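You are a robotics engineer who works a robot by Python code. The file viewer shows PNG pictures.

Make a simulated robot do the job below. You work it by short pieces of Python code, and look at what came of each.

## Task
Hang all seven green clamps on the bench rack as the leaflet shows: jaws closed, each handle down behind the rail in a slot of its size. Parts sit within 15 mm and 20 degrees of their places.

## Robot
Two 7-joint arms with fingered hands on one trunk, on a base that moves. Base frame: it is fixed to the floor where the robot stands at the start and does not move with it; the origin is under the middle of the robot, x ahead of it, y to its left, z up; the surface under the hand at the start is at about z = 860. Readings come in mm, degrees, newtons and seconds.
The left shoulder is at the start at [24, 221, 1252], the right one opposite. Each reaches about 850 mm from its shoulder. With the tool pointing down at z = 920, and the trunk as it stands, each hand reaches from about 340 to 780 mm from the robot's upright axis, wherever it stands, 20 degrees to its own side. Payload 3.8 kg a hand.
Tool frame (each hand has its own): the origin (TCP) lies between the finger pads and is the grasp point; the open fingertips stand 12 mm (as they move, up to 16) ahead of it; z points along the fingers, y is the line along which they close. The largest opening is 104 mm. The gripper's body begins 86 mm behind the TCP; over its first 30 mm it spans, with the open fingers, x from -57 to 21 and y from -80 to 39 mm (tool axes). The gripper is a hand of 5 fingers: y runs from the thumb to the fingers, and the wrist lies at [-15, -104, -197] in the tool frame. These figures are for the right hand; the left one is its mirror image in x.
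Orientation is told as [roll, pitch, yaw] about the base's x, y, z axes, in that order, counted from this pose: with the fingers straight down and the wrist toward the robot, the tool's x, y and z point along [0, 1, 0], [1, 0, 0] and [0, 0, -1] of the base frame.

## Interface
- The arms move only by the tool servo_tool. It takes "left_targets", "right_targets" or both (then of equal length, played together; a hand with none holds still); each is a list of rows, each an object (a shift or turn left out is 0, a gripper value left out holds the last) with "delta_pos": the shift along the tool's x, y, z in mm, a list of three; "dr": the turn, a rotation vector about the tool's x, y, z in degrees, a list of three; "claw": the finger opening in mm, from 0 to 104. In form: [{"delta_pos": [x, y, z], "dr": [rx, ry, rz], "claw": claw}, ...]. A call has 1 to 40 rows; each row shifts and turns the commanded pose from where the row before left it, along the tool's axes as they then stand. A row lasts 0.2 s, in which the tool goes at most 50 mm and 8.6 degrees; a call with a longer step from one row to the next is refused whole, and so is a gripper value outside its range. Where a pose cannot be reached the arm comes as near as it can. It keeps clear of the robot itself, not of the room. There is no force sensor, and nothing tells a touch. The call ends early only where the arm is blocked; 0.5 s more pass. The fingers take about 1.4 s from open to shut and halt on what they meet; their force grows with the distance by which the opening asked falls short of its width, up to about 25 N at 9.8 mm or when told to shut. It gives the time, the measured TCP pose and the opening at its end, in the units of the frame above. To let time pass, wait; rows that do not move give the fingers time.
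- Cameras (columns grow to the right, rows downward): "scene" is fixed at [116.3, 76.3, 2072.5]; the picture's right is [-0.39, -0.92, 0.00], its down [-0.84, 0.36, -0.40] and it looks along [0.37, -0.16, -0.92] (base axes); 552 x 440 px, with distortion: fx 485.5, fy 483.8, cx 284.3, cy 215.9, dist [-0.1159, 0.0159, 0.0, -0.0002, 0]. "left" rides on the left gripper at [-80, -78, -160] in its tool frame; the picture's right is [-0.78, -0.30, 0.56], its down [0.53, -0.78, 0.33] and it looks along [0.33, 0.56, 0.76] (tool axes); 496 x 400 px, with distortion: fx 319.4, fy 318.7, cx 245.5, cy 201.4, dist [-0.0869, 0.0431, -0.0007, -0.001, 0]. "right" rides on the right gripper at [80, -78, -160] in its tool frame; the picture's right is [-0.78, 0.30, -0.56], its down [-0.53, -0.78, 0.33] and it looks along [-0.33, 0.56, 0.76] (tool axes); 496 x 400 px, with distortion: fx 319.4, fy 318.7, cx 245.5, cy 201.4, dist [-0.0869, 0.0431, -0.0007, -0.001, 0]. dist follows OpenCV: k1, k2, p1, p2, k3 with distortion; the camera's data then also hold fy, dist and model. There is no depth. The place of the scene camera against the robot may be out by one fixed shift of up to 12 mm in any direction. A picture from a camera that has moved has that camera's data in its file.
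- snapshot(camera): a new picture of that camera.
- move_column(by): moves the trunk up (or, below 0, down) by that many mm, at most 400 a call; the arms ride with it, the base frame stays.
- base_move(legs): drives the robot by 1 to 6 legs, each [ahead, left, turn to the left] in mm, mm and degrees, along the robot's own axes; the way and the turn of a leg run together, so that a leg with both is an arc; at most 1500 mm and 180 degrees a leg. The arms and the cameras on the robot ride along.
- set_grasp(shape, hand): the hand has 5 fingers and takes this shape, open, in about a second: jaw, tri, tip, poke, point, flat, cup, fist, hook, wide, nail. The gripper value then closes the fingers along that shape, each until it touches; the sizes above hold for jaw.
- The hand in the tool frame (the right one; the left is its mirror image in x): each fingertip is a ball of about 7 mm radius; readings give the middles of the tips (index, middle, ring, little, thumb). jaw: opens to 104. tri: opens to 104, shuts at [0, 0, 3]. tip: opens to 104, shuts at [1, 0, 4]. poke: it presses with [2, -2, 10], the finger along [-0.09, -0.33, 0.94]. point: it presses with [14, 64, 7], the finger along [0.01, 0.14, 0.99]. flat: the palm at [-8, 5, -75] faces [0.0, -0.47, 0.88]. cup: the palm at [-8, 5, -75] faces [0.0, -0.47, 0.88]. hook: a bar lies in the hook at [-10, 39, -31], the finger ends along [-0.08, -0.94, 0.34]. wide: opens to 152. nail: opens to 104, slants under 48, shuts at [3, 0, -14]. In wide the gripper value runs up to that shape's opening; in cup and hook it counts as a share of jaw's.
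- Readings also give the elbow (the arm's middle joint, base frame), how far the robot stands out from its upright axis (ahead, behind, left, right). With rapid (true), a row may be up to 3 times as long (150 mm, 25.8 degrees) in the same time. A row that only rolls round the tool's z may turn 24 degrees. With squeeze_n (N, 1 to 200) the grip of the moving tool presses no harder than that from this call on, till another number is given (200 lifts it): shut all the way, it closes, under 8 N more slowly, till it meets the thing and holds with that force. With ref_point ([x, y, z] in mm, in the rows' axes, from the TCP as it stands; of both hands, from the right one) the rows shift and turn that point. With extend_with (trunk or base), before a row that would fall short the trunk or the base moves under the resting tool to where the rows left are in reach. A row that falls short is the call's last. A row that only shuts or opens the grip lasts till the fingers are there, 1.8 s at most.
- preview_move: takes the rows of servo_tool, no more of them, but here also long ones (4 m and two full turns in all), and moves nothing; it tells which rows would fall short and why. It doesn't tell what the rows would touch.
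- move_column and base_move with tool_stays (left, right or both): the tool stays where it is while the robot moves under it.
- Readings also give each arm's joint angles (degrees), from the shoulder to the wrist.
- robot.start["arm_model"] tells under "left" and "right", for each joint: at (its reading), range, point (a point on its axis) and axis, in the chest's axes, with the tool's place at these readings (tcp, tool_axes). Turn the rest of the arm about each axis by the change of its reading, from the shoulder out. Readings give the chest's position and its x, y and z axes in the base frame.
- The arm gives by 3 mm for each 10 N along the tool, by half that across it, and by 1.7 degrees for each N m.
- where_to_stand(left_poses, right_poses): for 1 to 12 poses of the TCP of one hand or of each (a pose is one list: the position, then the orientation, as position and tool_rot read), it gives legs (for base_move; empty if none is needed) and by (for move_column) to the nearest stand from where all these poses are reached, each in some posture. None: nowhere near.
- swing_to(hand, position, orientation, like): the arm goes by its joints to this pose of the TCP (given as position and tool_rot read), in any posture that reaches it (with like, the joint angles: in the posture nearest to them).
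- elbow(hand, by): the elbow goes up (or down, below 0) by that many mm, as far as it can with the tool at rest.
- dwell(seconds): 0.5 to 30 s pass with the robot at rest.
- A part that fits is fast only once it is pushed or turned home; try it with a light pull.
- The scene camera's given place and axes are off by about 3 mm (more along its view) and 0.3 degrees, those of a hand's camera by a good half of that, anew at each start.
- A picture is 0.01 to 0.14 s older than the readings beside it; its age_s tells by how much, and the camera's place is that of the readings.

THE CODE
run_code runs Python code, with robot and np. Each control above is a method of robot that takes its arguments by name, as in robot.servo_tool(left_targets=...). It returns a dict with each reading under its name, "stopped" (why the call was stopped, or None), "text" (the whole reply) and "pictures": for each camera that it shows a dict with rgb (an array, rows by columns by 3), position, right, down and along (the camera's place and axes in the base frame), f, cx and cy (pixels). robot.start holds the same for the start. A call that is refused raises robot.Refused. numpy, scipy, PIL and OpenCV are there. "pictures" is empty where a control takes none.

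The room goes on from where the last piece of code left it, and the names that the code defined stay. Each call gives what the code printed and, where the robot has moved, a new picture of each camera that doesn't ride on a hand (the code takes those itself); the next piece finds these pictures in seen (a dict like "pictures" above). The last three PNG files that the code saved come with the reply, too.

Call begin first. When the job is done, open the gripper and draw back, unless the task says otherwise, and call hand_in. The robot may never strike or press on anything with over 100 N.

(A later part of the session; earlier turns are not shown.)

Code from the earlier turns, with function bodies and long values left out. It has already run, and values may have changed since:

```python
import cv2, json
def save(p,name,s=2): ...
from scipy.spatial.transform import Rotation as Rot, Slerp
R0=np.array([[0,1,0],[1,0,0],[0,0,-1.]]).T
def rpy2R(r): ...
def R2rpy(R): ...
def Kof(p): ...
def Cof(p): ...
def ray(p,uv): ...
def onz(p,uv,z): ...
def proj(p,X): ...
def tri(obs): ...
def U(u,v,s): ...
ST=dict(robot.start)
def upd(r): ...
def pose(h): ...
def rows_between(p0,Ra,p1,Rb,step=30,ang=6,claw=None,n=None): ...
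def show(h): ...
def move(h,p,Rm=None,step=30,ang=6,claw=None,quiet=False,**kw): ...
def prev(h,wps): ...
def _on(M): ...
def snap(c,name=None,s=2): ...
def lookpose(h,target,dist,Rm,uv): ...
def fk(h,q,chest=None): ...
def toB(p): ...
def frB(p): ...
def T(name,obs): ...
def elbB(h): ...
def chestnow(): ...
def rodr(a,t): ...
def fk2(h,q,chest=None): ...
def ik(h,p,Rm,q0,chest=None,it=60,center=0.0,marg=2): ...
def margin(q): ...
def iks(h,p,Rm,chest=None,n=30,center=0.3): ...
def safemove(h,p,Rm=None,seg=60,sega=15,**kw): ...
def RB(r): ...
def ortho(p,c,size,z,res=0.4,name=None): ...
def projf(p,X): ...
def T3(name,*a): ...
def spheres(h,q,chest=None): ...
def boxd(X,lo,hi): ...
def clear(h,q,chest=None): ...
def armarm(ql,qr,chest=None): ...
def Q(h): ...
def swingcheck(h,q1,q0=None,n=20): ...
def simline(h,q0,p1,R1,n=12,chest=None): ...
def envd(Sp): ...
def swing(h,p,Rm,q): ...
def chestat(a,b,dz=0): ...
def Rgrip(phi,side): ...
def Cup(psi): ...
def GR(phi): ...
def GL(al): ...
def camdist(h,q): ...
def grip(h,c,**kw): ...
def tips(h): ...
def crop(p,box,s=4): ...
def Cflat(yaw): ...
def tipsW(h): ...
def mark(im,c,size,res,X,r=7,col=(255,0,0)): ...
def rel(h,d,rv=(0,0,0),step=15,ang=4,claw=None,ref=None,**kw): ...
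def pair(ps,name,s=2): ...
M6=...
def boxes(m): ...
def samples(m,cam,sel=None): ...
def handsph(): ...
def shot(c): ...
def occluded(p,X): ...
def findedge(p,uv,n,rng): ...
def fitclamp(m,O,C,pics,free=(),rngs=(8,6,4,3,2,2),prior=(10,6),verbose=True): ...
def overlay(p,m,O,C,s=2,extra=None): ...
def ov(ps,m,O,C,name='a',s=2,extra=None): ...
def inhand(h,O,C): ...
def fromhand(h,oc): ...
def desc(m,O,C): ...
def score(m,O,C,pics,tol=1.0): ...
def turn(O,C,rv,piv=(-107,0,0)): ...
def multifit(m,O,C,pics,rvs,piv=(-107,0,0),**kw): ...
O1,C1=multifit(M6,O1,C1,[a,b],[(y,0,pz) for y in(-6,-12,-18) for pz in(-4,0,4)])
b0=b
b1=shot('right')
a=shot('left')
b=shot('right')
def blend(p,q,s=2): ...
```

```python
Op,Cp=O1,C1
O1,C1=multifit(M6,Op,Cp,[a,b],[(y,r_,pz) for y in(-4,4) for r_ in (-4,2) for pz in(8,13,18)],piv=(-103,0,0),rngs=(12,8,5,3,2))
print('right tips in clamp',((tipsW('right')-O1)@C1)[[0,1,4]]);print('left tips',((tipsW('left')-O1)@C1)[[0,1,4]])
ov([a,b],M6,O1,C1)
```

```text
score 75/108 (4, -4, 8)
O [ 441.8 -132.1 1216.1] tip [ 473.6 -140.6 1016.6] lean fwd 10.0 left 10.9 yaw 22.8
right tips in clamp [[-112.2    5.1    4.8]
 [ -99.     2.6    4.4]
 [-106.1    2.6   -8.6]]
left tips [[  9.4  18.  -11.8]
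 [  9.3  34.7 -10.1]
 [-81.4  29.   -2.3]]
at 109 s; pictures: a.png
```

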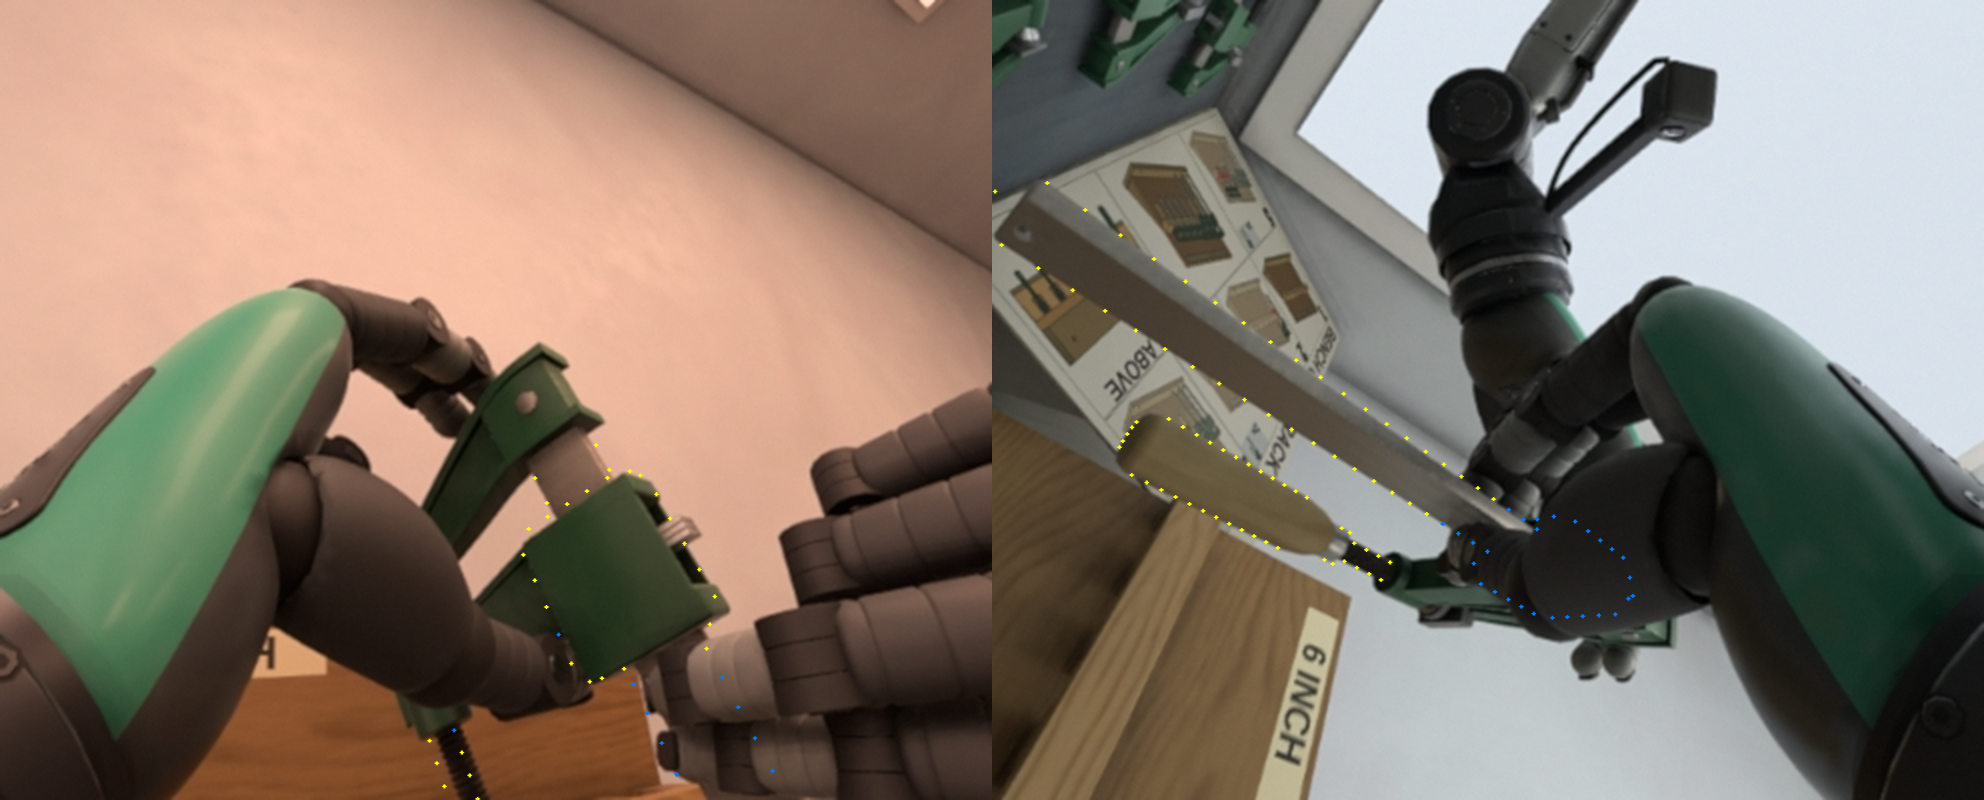

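```python
def pivot(h,Rt,piv_tool,shift=(0,0,0),n=None,ang=3):
    p0,Ra=pose(h);piv=np.array(piv_tool,float);X=p0+Ra@piv
    rv=Rot.from_matrix(Ra.T@Rt).as_rotvec(degrees=True);n=n or max(1,int(np.ceil(np.linalg.norm(rv)/ang)));rows=[];pc,Rc=p0,Ra
    for i in range(1,n+1):
        Rn=Ra@Rot.from_rotvec(rv*i/n,degrees=True).as_matrix();pn=X+np.array(shift)*i/n-Rn@piv;rows+=rows_between(pc,Rc,pn,Rn,n=1);pc,Rc=pn,Rn
    r=upd(robot.servo_tool(**{h+'_targets':rows}));show(h);return r
pivot('left',C1@GL(14),ST['left_fingertips'][4],shift=C1@np.array([0,1.5,0]))
a=shot('left');b=shot('right')
O1,C1=multifit(M6,O1,C1,[a,b],[(0,0,0),(0,0,3),(0,0,-3),(4,0,0),(-4,0,0)],piv=(-103,0,0))
print('left tips',((tipsW('left')-O1)@C1)[[0,1,4]])
ov([a,b],M6,O1,C1)
```

```text
left [ 452.1 -185.8 1170.8] [-102.8  -61.9   27.7] gap 74.9 q [ 40.1  39.6 -47.7  85.5  35.5  40.8  57. ] elb [  95.9  171.7 1075.6] t 110.5
score 72/108 (0, 0, 3)
O [ 447.7 -128.7 1214. ] tip [ 466.5 -145.5 1013.3] lean fwd 13.5 left 13.5 yaw 23.4
left tips [[ 12.7  37.7  -3.4]
 [  9.2  54.2  -2.6]
 [-80.5  30.7  -0.5]]
at 110 s; pictures: scene, a.png
```

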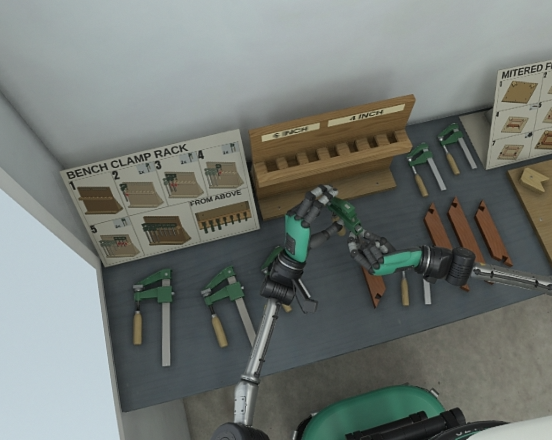

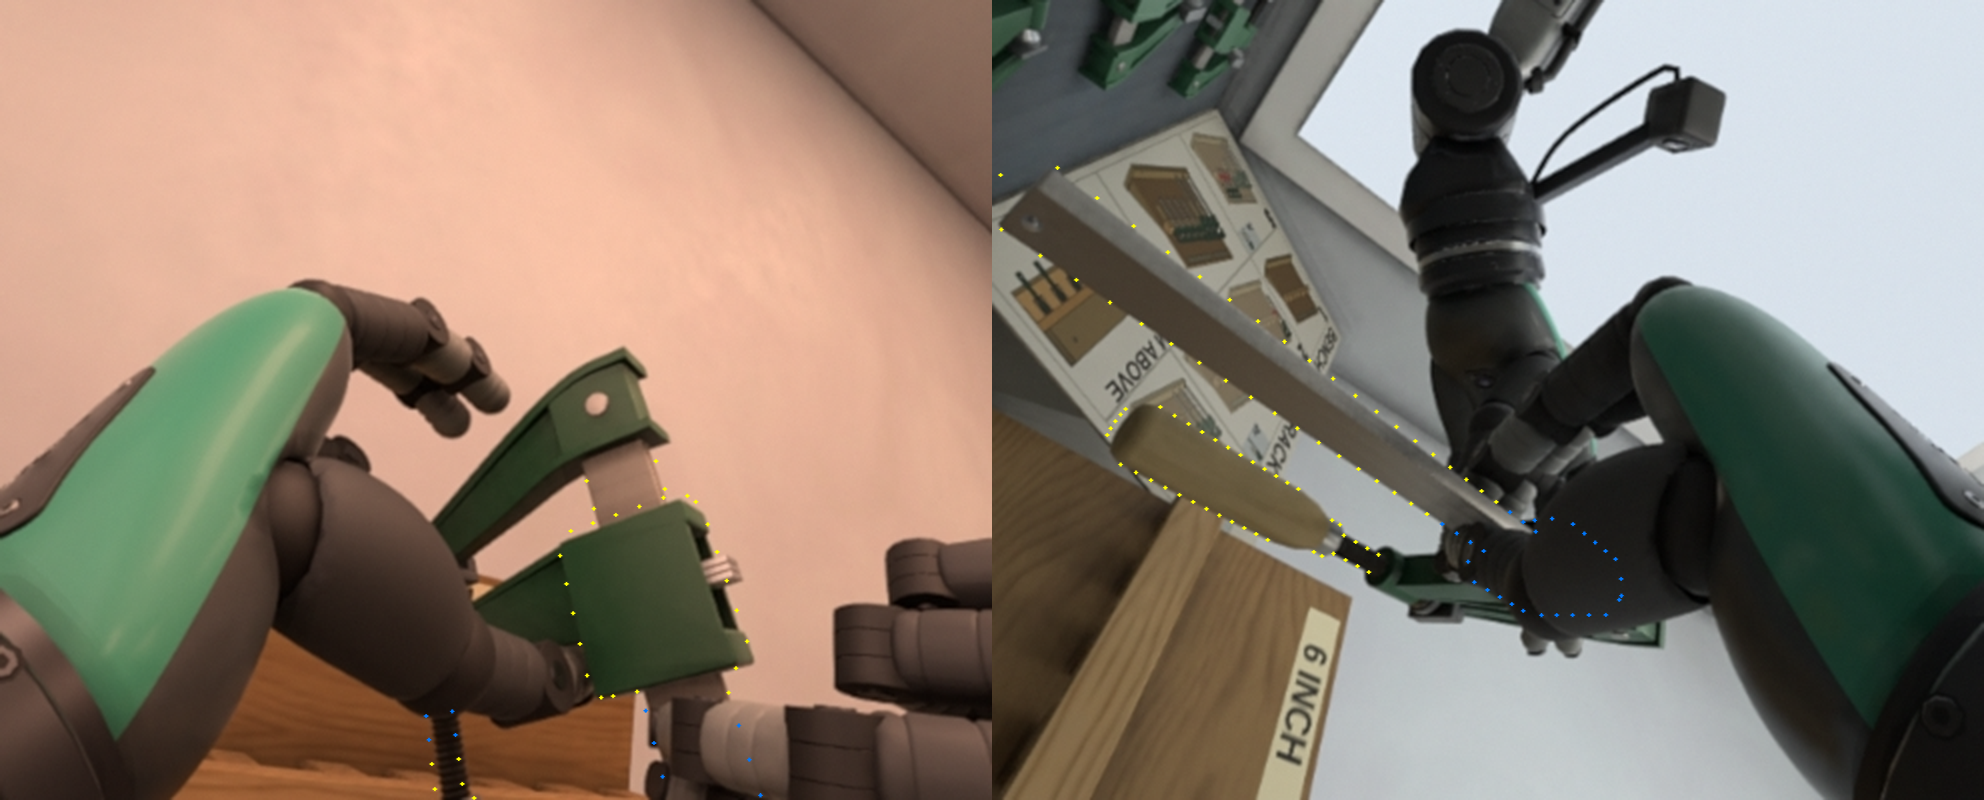

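```python
rows=[{'delta_pos':[0,-2.5,0],'claw':c} for c in(68,62,56,50)]
upd(robot.servo_tool(left_targets=rows));grip('left',0,squeeze_n=200);tips('left')
a=shot('left');b=shot('right')
O1,C1=multifit(M6,O1,C1,[a,b],[(0,0,0),(0,0,-4),(4,0,-2),(-4,0,-2)],piv=(-103,0,0))
print('left tips',((tipsW('left')-O1)@C1)[[0,1,4]])
ov([a,b],M6,O1,C1)
```

```text
left tri 48.1 [[-7.3, 34.3, 3.4], [9.0, 29.8, 2.7], [25.1, -3.5, -65.5], [36.9, -6.4, -69.2], [-0.4, -34.2, 2.8]]
score 81/111 (4, 0, -2)
O [ 443.4 -129.4 1214. ] tip [ 468.7 -144.2 1013.9] lean fwd 11.4 left 13.4 yaw 24.7
left tips [[ -8.3  40.8  -4.7]
 [-16.   55.9  -4.2]
 [-76.8  34.   -1.9]]
at 112 s; pictures: scene, a.png
```

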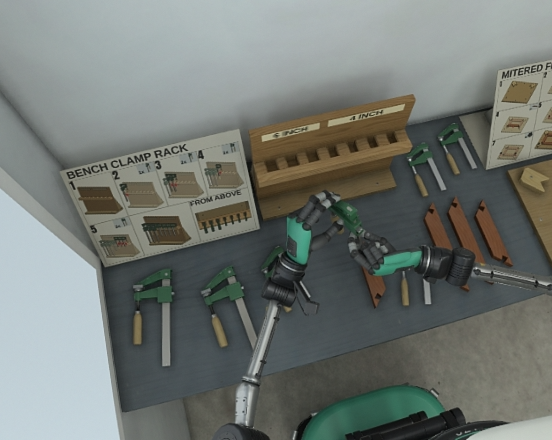

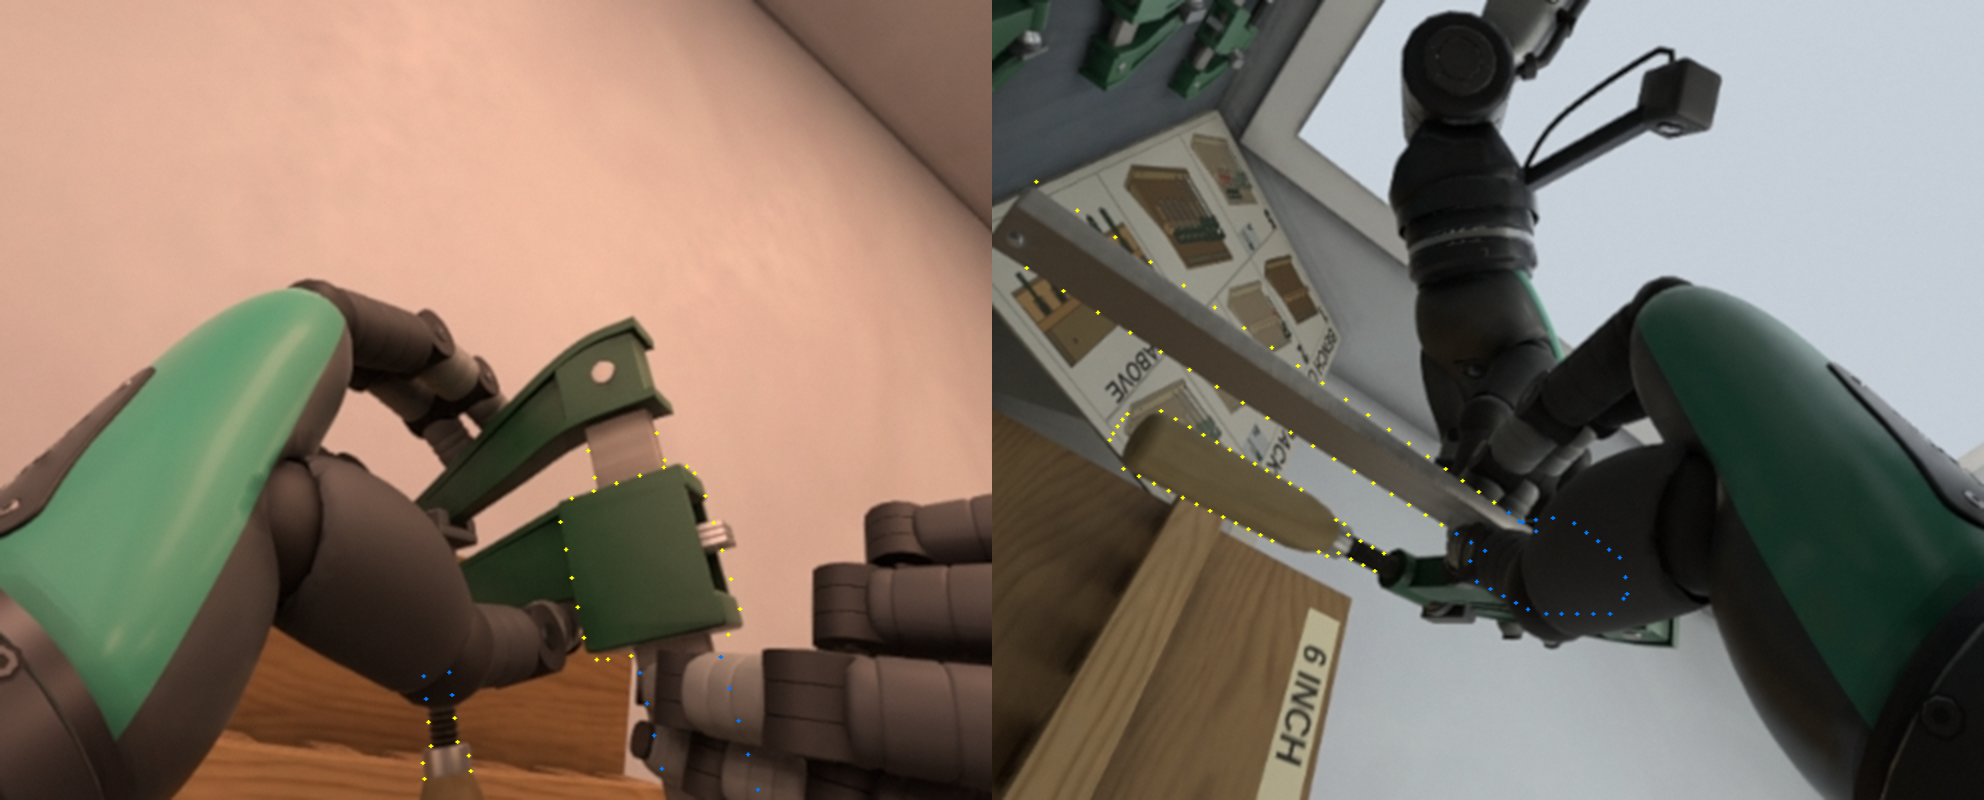

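```python
grip('right',30);tips('left')
pr_,Rr_=pose('right');rel('right',toB(Rr_@np.array([0,-5,-70])))
a=shot('left');b=shot('right')
O1,C1=multifit(M6,O1,C1,[a,b],[(0,0,0),(0,0,-4),(4,0,-2),(-4,0,-2)],piv=(-50,35,0))
IL=inhand('left',O1,C1);print(IL[0],R2rpy(R0@IL[1]));print('left tips',((tipsW('left')-O1)@C1)[[0,1,4]])
ov([a,b],M6,O1,C1)
for phi in(30,45,60):
  for base in((-110,-205,0),(-60,-120,0),(-60,-120,80)):
    ch=chestat(*base);out=[]
    for pb,ps in(([450,-140,1130],25),([600,-29,1262],0),([600,-29,1135],0),([612,-322,1235],0),([612,-322,1120],0)):
        q,e,pts=ik('right',frB(pb),Cup(ps)@GR(phi),[80,30,-70,80,50,-35,-50],ch,center=.3);out.append((round(e),round(margin(q)),round(q[3]),round(q[5])))
    print(phi,base,out)
```

```text
left tri 45.3 [[-9.1, 32.5, 3.9], [9.7, 29.0, 3.2], [24.9, -3.8, -64.9], [37.2, -6.0, -70.6], [1.5, -36.0, 3.0]]
right B [ 363.9 -189.1 1110.9] [-90.8  -0.3 109. ] gap 30.5 err [ 0.9  1.2 -0.8]
score 93/135 (0, 0, 0)
O [ 440.8 -129.5 1214.8] tip [ 469.8 -142.9 1015.1] lean fwd 10.5 left 12.9 yaw 24.4
[-51.7  33.   -1.2] [178.4  -1.6  77.7]
left tips [[ -9.8  41.4  -6. ]
 [-17.2  59.   -5.6]
 [-78.9  34.3  -2.7]]
30 (-110, -205, 0) [(0, 46, 98, -38), (0, 9, 30, -39), (0, 14, 41, -30), (0, 56, 69, -46), (0, 58, 72, -35)]
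30 (-60, -120, 0) [(0, 29, 115, -37), (0, 36, 73, -48), (0, 38, 78, -40), (0, 60, 84, -48), (0, 58, 86, -36)]
30 (-60, -120, 80) [(0, 32, 112, -28), (0, 38, 78, -43), (0, 38, 76, -33), (0, 58, 86, -39), (0, 61, 83, -29)]
45 (-110, -205, 0) [(0, 50, 89, -54), (86, 2, 4, -52), (10, 2, 13, -38), (0, 46, 51, -62), (0, 50, 58, -52)]
45 (-60, -120, 0) [(0, 37, 107, -54), (0, 29, 57, -57), (0, 34, 66, -48), (0, 50, 70, -65), (0, 61, 75, -54)]
45 (-60, -120, 80) [(0, 38, 106, -46), (0, 33, 65, -52), (0, 34, 66, -42), (0, 58, 75, -57), (0, 67, 74, -47)]
60 (-110, -205, 0) [(0, 41, 74, -68), (116, 2, 4, -65), (100, 2, 4, -56), (22, 25, 27, -77), (0, 27, 29, -69)]
60 (-60, -120, 0) [(0, 46, 95, -69), (0, 13, 22, -69), (0, 25, 46, -59), (0, 35, 47, -80), (0, 45, 58, -70)]
60 (-60, -120, 80) [(0, 48, 96, -62), (0, 23, 42, -63), (0, 26, 48, -53), (0, 42, 56, -73), (0, 51, 58, -64)]
at 116 s; pictures: scene, a.png
```

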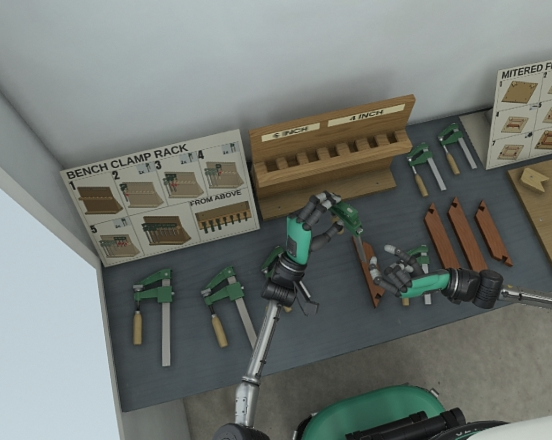

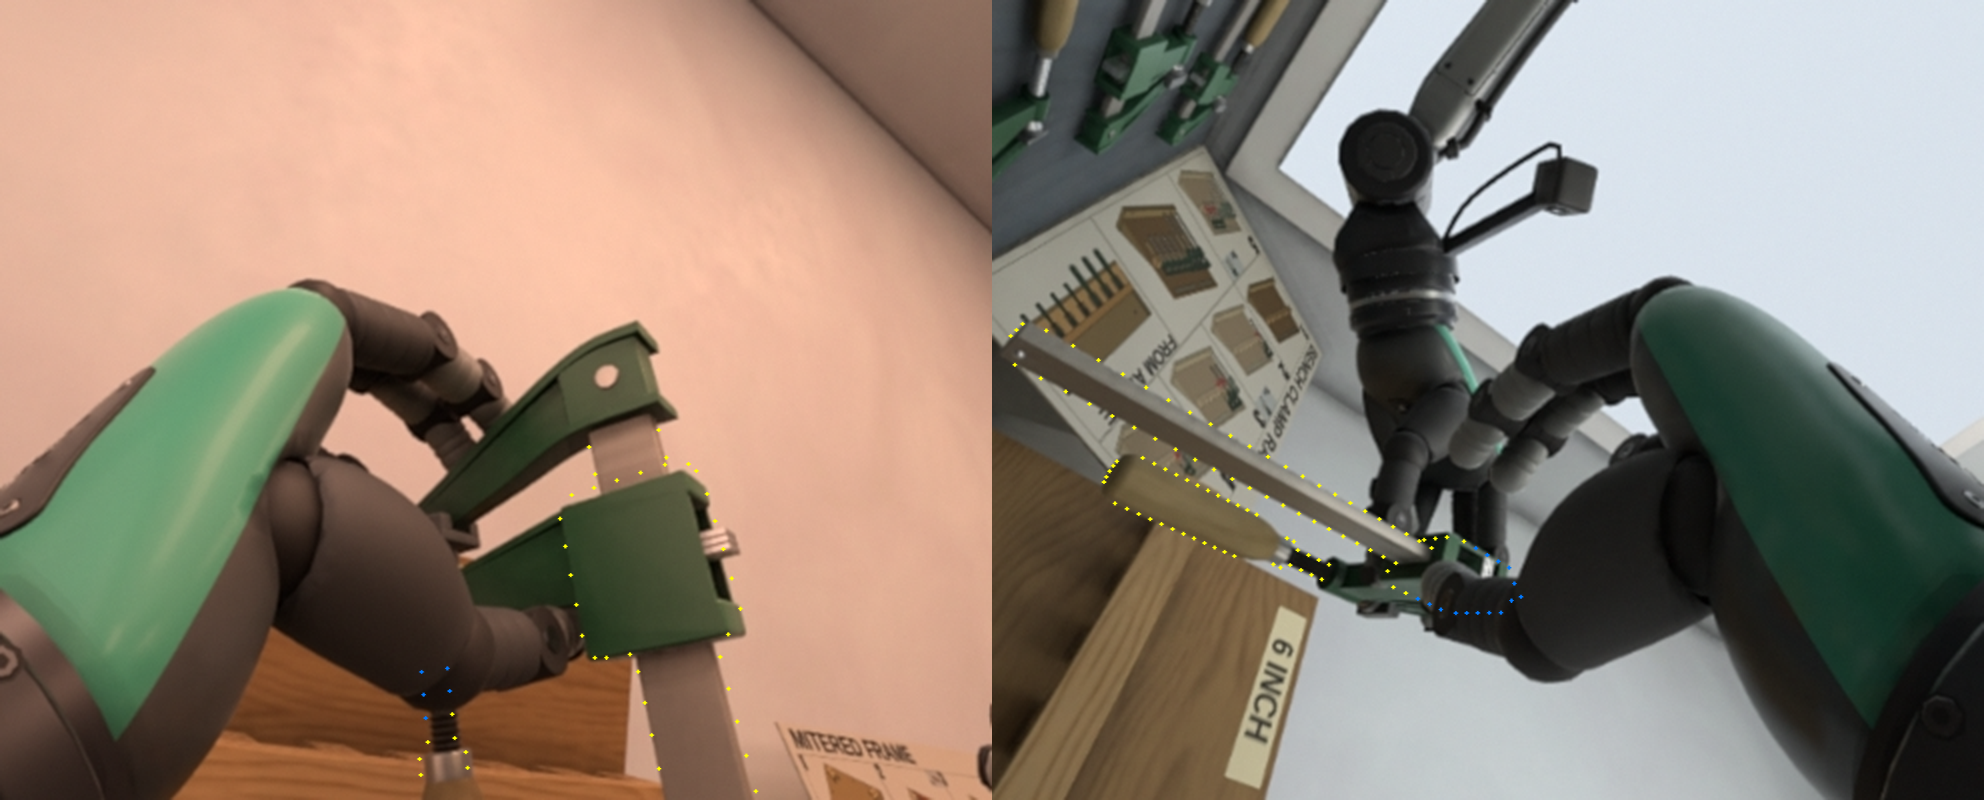

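```python
ALL=[]
def shot(c):
    p=snap(c);p['occ']=handsph();p['poses']={h:pose(h) for h in('left','right')};p['cam']=c;ALL.append(p);return p
for p_,c_ in((a,'left'),(b,'right')): p_['cam']=c_;ALL.append(p_)
def place(h,oc,O,C,**kw):
    Rt=C@oc[1].T;return move(h,O-Rt@oc[0],Rt,**kw)
Ch=Cup(22);Oh=frB([435,-150,1190])
place('left',IL,Oh,Ch,step=12,ang=3)
grip('right',40)
move('right',Oh+Ch@np.array([-60,-75,0]),Ch@GR(0),step=15)
a=shot('left');b=shot('right')
O1,C1=fromhand('left',IL)
O1,C1=multifit(M6,O1,C1,[a,b],[(0,0,0),(0,0,-3),(3,0,0),(-3,0,0)],piv=(-50,35,0))
o_,c_,m_=fitclamp(M6,O1,C1,[a,b],free=('bt','bk','bw','vh','Lb','Lh','r','b0','b1'))
for P_ in([a],[b]): o2,c2,_=fitclamp(m_,o_,c_,P_);desc(m_,o2,c2)
ov([a,b],m_,o_,c_)
```

```text
left [ 450.6 -202.3 1147.8] [-83.9 -77.4   6.4] gap 45.6 q [ 48.6  38.7 -55.9  75.1  22.3  50.8  59.3] elb [ 121.5  163.3 1093.4] t 117.9
   err [-1.4 -1.8  1.2] 0.3
right [ 337.4 -228.  1130.8] [-89.7   0.  103.7] gap 40.3 q [ 45.7  50.2 -60.7 125.8  22.2 -11.1 -51.1] elb [ -27.6 -638.4 1108.9] t 119.5
   err [ 0.7 -0.2  0.8] 0.4
score 100/139 (0, 0, -3)
O [ 435.1 -151.  1187.5] tip [ 503.1 -124.3  998.9] lean fwd -0.4 left 0.1 yaw 22.2
fit n [40, 79] inl 105 med 0.22 d [ 1.8  0.4  0.6  1.9  0.2 -0.5] {'bt': np.float64(2.6), 'bk': np.float64(8.4), 'bw': np.float64(9.2), 'vh': np.float64(69.5), 'Lb': np.float64(247.0), 'Lh': np.float64(184.7), 'r': np.float64(12.8), 'b0': np.float64(-87.0), 'b1': np.float64(-47.5)}
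fit n [41] inl 36 med 0.24 d [-0.   0.1 -0.2 -0.1  0.8  0.3] {}
O [ 436.1 -152.8 1189.1] tip [ 500.1 -121.6 1005.1] lean fwd -0.2 left -0.9 yaw 24.0
fit n [85] inl 65 med 0.23 d [-1.9 -4.9 -1.4  0.1  0.9 -3. ] {}
O [ 427.5 -158.1 1185.6] tip [ 500.8 -122.5 1005.9] lean fwd -3.1 left -2.2 yaw 24.2
at 119 s; pictures: scene, a.png
```

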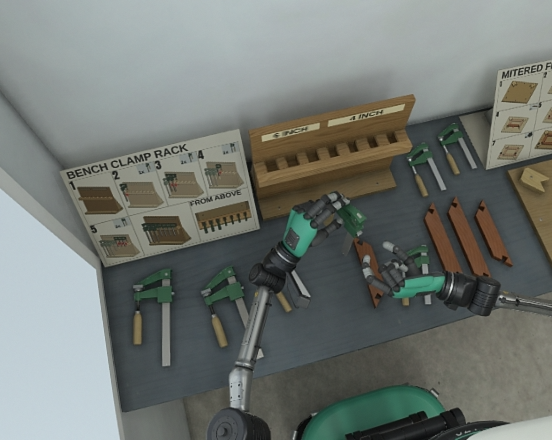

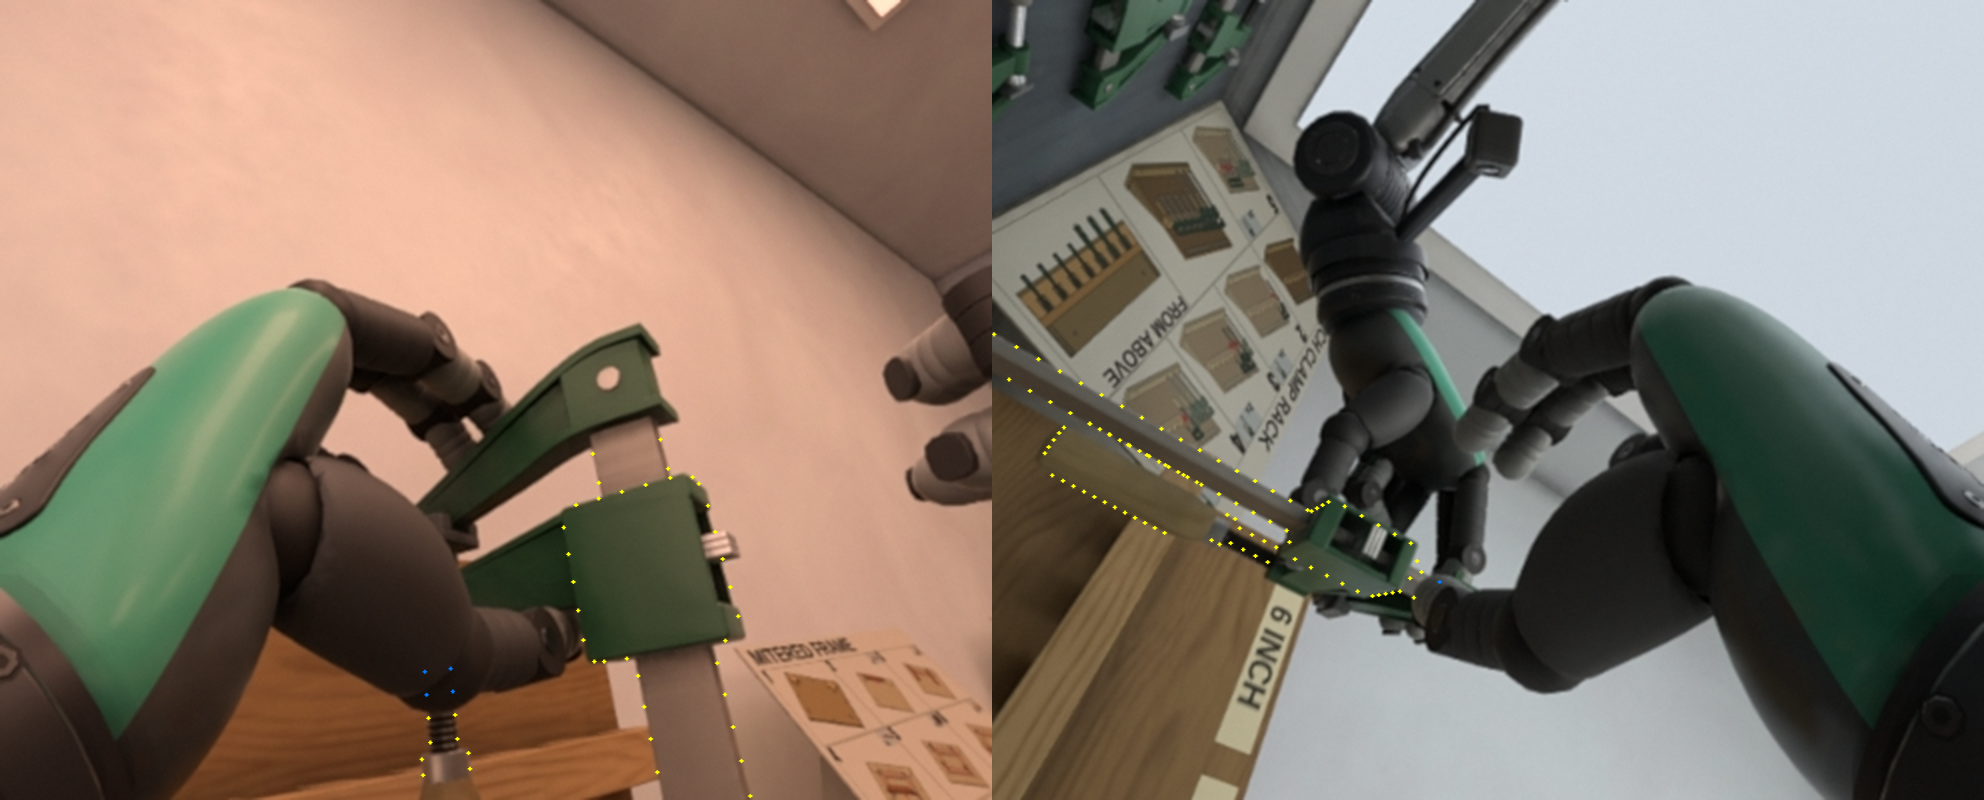

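```python
O1,C1,_=fitclamp(M6,o_,c_,[a,b]);desc(M6,O1,C1)
grip('right',36)
move('right',O1+C1@np.array([-62,-30,0]),C1@GR(0),step=15)
move('right',O1+C1@np.array([-62,8.5,0]),C1@GR(0),step=10)
a=shot('left');b=shot('right')
O1,C1,m1=fitclamp(M6,O1,C1,[a,b]);desc(M6,O1,C1)
print('right tips in clamp',((tipsW('right')-O1)@C1)[[0,1,4]])
ov([a,b],M6,O1,C1)
```

```text
fit n [35, 83] inl 100 med 0.27 d [-1.8 -0.4 -0.7 -1.9 -0.2  0.5] {}
O [ 435.2 -151.1 1187.5] tip [ 503.2 -124.2  998.9] lean fwd -0.4 left 0.1 yaw 22.2
right [ 379.4 -218.6 1123. ] [-90.3   0.2 104.2] gap 36.8 q [ 53.5  45.1 -66.8 115.6  24.6  -6.9 -52. ] elb [   7.6 -625.5 1115.3] t 121.6
   err [-1.5 -0.2 -2.3] 0.1
right [ 419.1 -207.  1127. ] [-90.3   0.3 104.2] gap 36.8 q [ 61.4  40.2 -72.2 106.3  27.1  -3.9 -51.1] elb [  39.3 -606.5 1136.1] t 122.9
   err [0.9 2.  1.5] 0.1
fit n [19, 75] inl 75 med 0.26 d [ 2.3 -1.7  0.5  0.1  0.5 -0.7] {}
O [ 432.8 -152.5 1189.5] tip [ 502.  -123.  1001.8] lean fwd -0.8 left -0.6 yaw 22.4
right tips in clamp [[-70.7  15.3  26.5]
 [-54.   15.7  26. ]
 [-63.7  15.1 -25.1]]
at 123 s; pictures: scene, a.png
```

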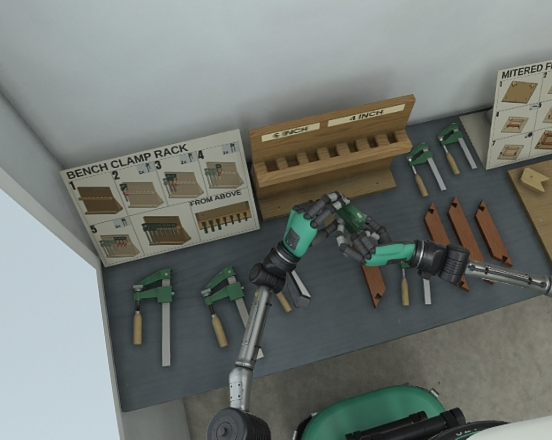

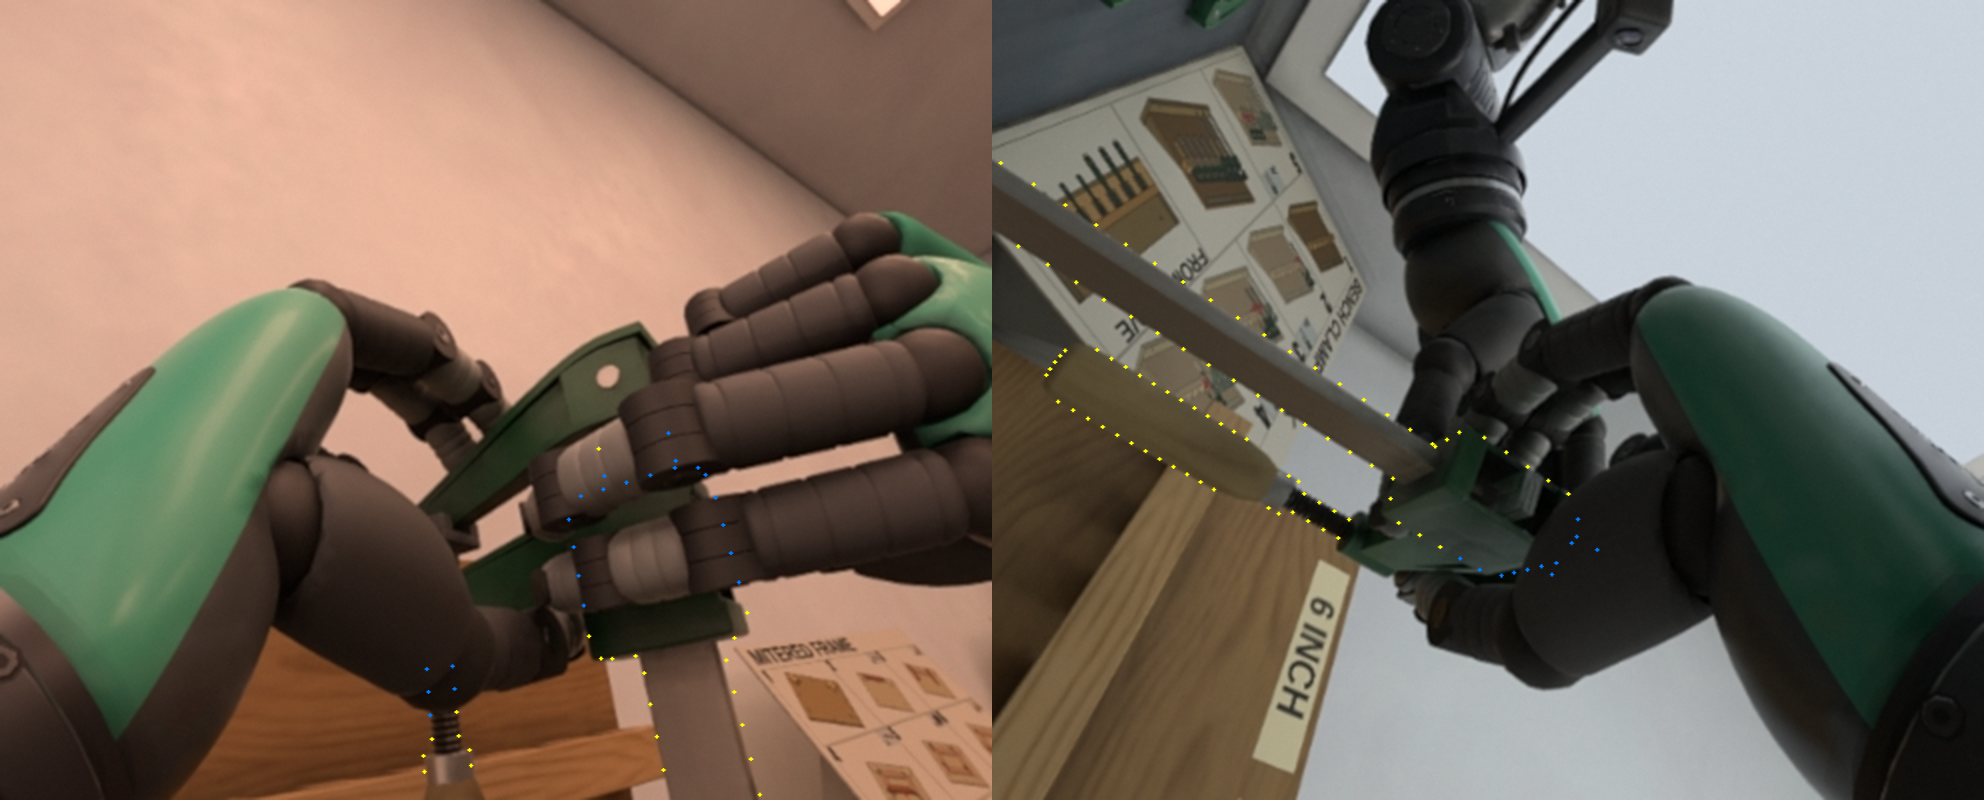

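```python
rel('right',toB(C1@np.array([0,-1.5,0])))
grip('right',0,squeeze_n=200);tips('right')
b0=shot('right')
grip('left',62);b1=shot('right');tips('right');upd(robot.dwell(seconds=2));tips('right')
a=shot('left');b=shot('right')
pair([blend(b0,b1),blend(b1,b)],'b')
O1,C1=multifit(M6,O1,C1,[a,b],[(0,0,0),(0,0,4),(5,0,2),(-5,0,2)],piv=(-62,13,0))
print('right tips in clamp',((tipsW('right')-O1)@C1)[[0,1,4]]);print('left tips',((tipsW('left')-O1)@C1)[[0,1,4]])
ov([a,b],M6,O1,C1)
```

```text
right B [ 443.2 -148.1 1126.8] [-90.3   0.3 104.2] gap 36.8 err [ 0.5 -1.7 -0.2]
right tri 14.2 [[9.2, 11.2, 3.0], [-8.3, 10.6, 4.3], [-25.5, -6.7, -56.2], [-35.9, -7.6, -63.3], [0.1, -18.6, 3.8]]
right tri 11.0 [[9.6, 10.5, 4.0], [-8.3, 10.6, 4.3], [-24.8, -4.8, -65.4], [-35.8, -6.8, -69.5], [1.0, -17.6, 2.9]]
right tri 11.1 [[9.1, 11.1, 3.9], [-11.7, 9.8, 4.4], [-24.9, -4.3, -66.3], [-37.2, -6.0, -71.1], [0.9, -17.5, 3.2]]
score 83/108 (-5, 0, 2)
O [ 438.3 -155.4 1188.7] tip [ 498.4 -122.   998.5] lean fwd 1.9 left -1.6 yaw 23.0
right tips in clamp [[-71.6  12.   12.8]
 [-50.7  11.9  12.4]
 [-62.2  10.8 -15.4]]
left tips [[ -2.3  40.4  -1.5]
 [ -5.2  57.3  -2.1]
 [-79.4  33.1  -1.1]]
at 128 s; pictures: scene, b.png, a.png
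```

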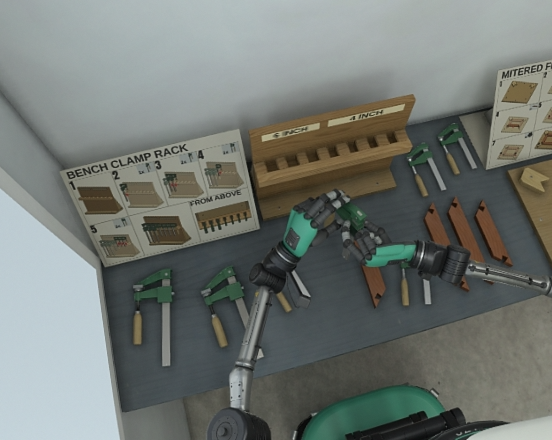

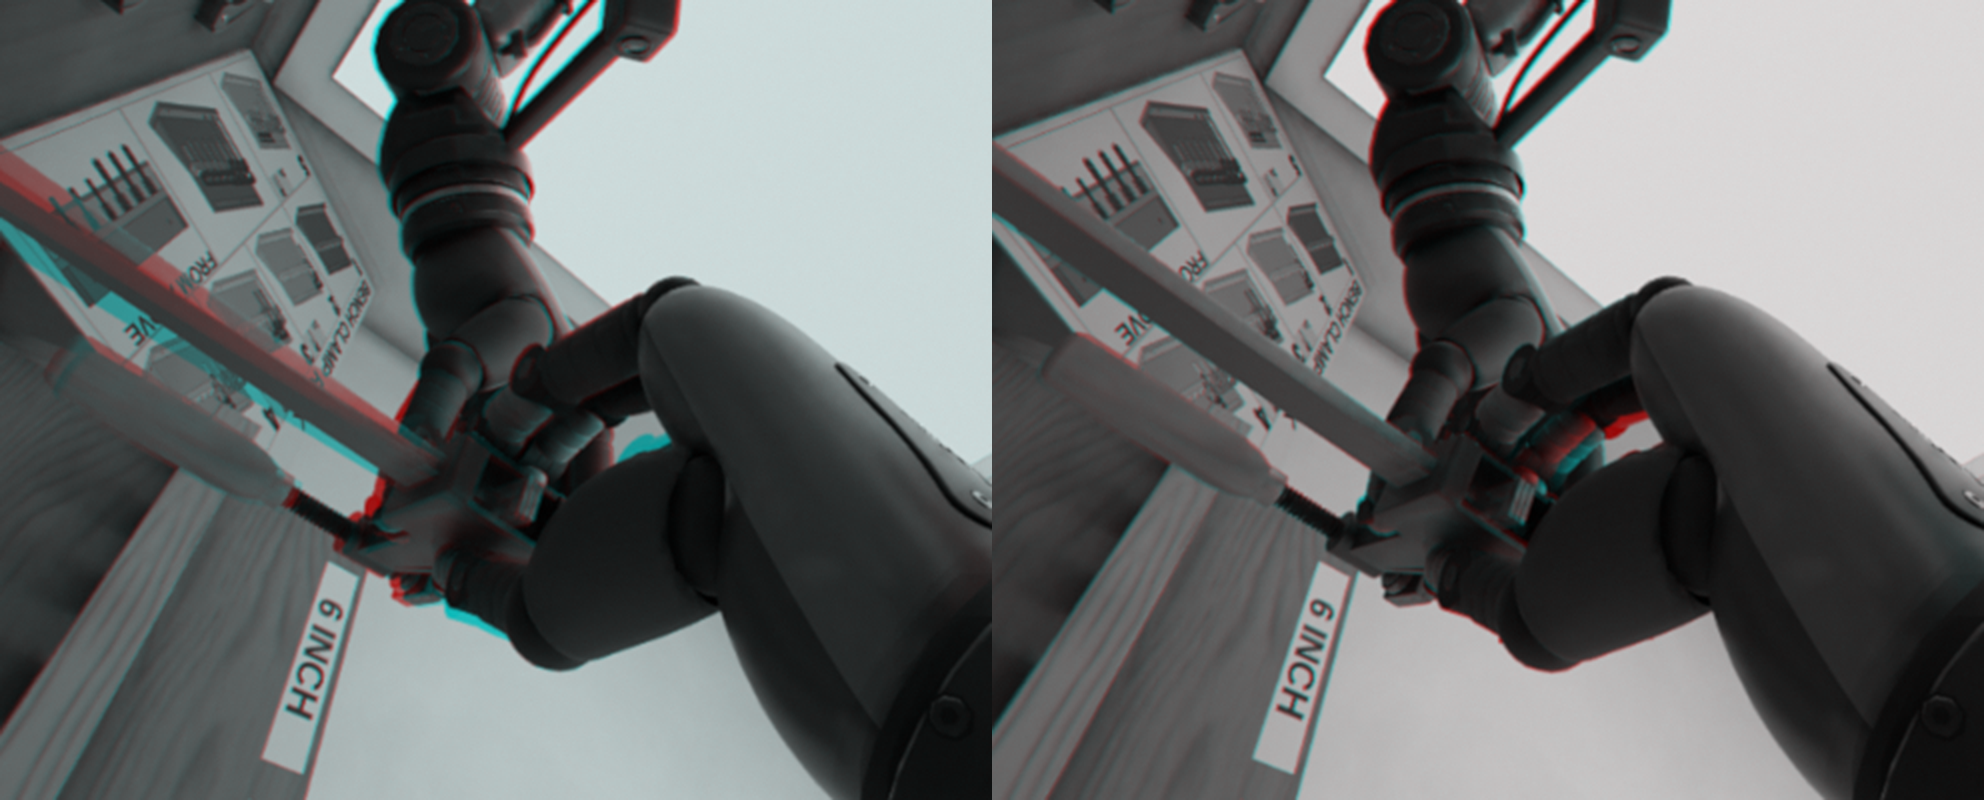

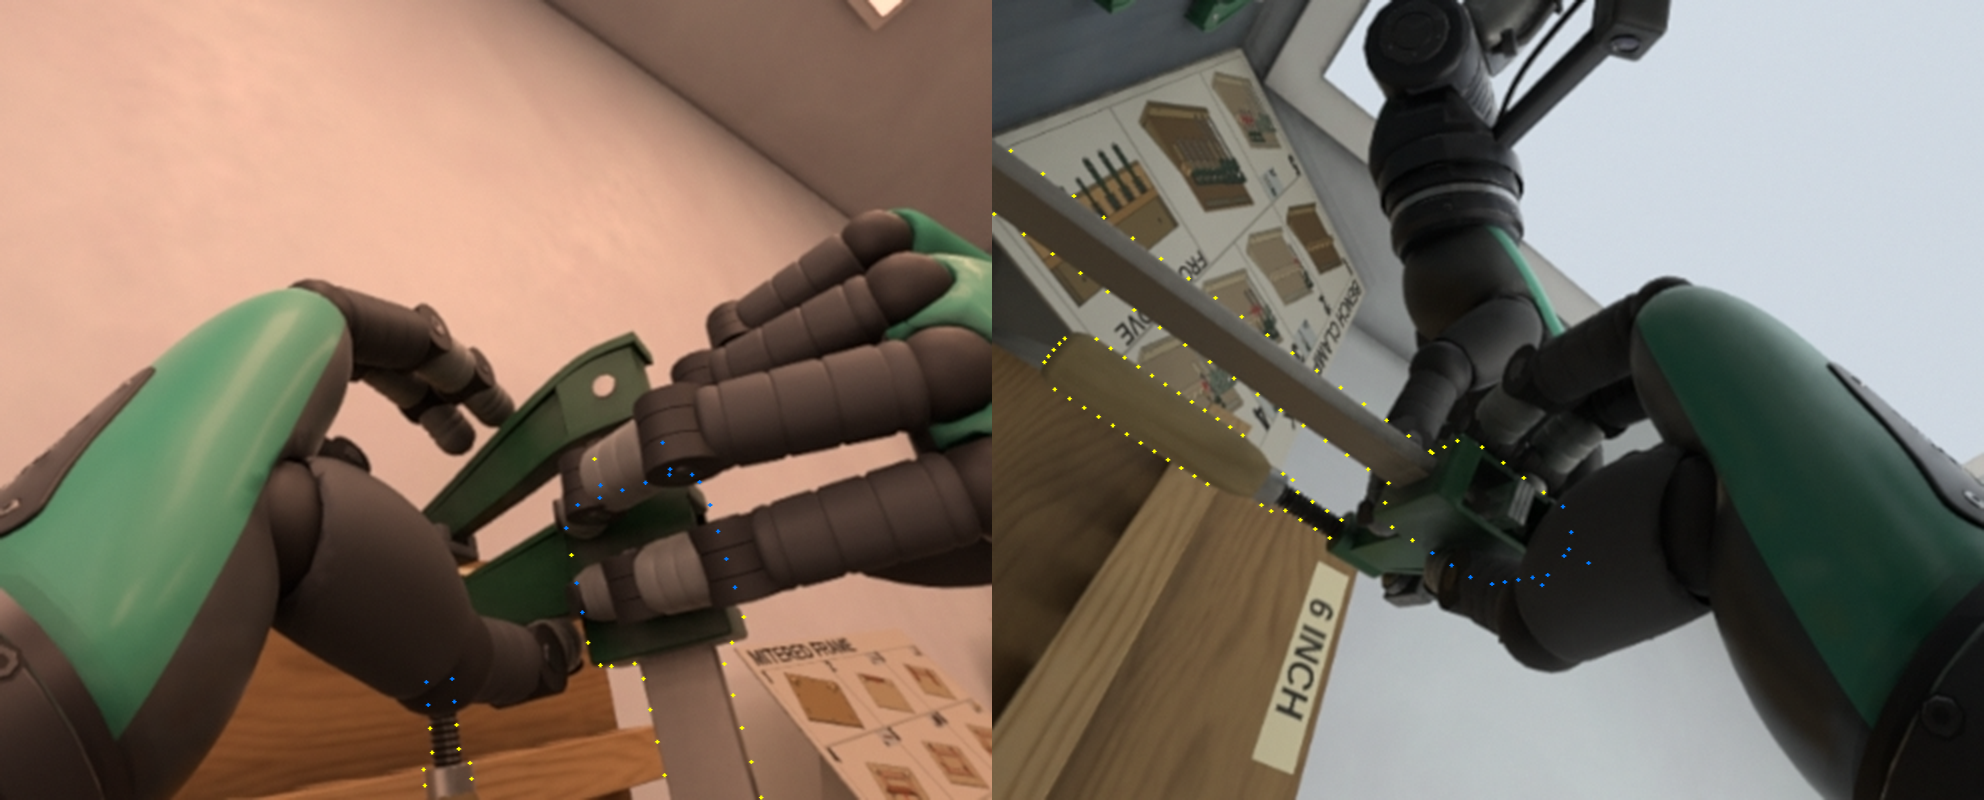

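```python
b0=b
grip('left',74);b1=shot('right');tips('right');upd(robot.dwell(seconds=2));tips('right')
a=shot('left');b=shot('right')
pair([blend(b0,b1),blend(b1,b)],'b')
O1,C1=multifit(M6,O1,C1,[a,b],[(0,0,0),(0,0,4),(5,0,2),(-5,0,2),(0,0,8)],piv=(-62,13,0))
print('right tips in clamp',((tipsW('right')-O1)@C1)[[0,1,4]]);print('left tips',((tipsW('left')-O1)@C1)[[0,1,4]])
ov([a,b],M6,O1,C1)
```

```text
right tri 11.0 [[9.0, 9.7, 2.9], [-11.4, 10.0, 3.9], [-24.9, -4.3, -66.3], [-37.2, -6.0, -71.1], [0.1, -17.7, 2.8]]
right tri 10.2 [[8.8, 8.6, 2.4], [-11.4, 10.0, 3.9], [-24.9, -4.3, -66.3], [-37.2, -6.0, -71.1], [-1.7, -18.7, 2.7]]
score 40/106 (-5, 0, 2)
O [ 445.4 -152.3 1189.8] tip [ 488.8 -133.9  993.1] lean fwd 7.3 left 1.7 yaw 19.6
right tips in clamp [[-73.   10.   11.8]
 [-52.8   8.7  13.6]
 [-62.   10.2 -15.2]]
left tips [[  6.4  33.6   0.9]
 [  5.   50.3   1.3]
 [-83.6  33.2   2.7]]
at 132 s; pictures: scene, b.png, a.png
```

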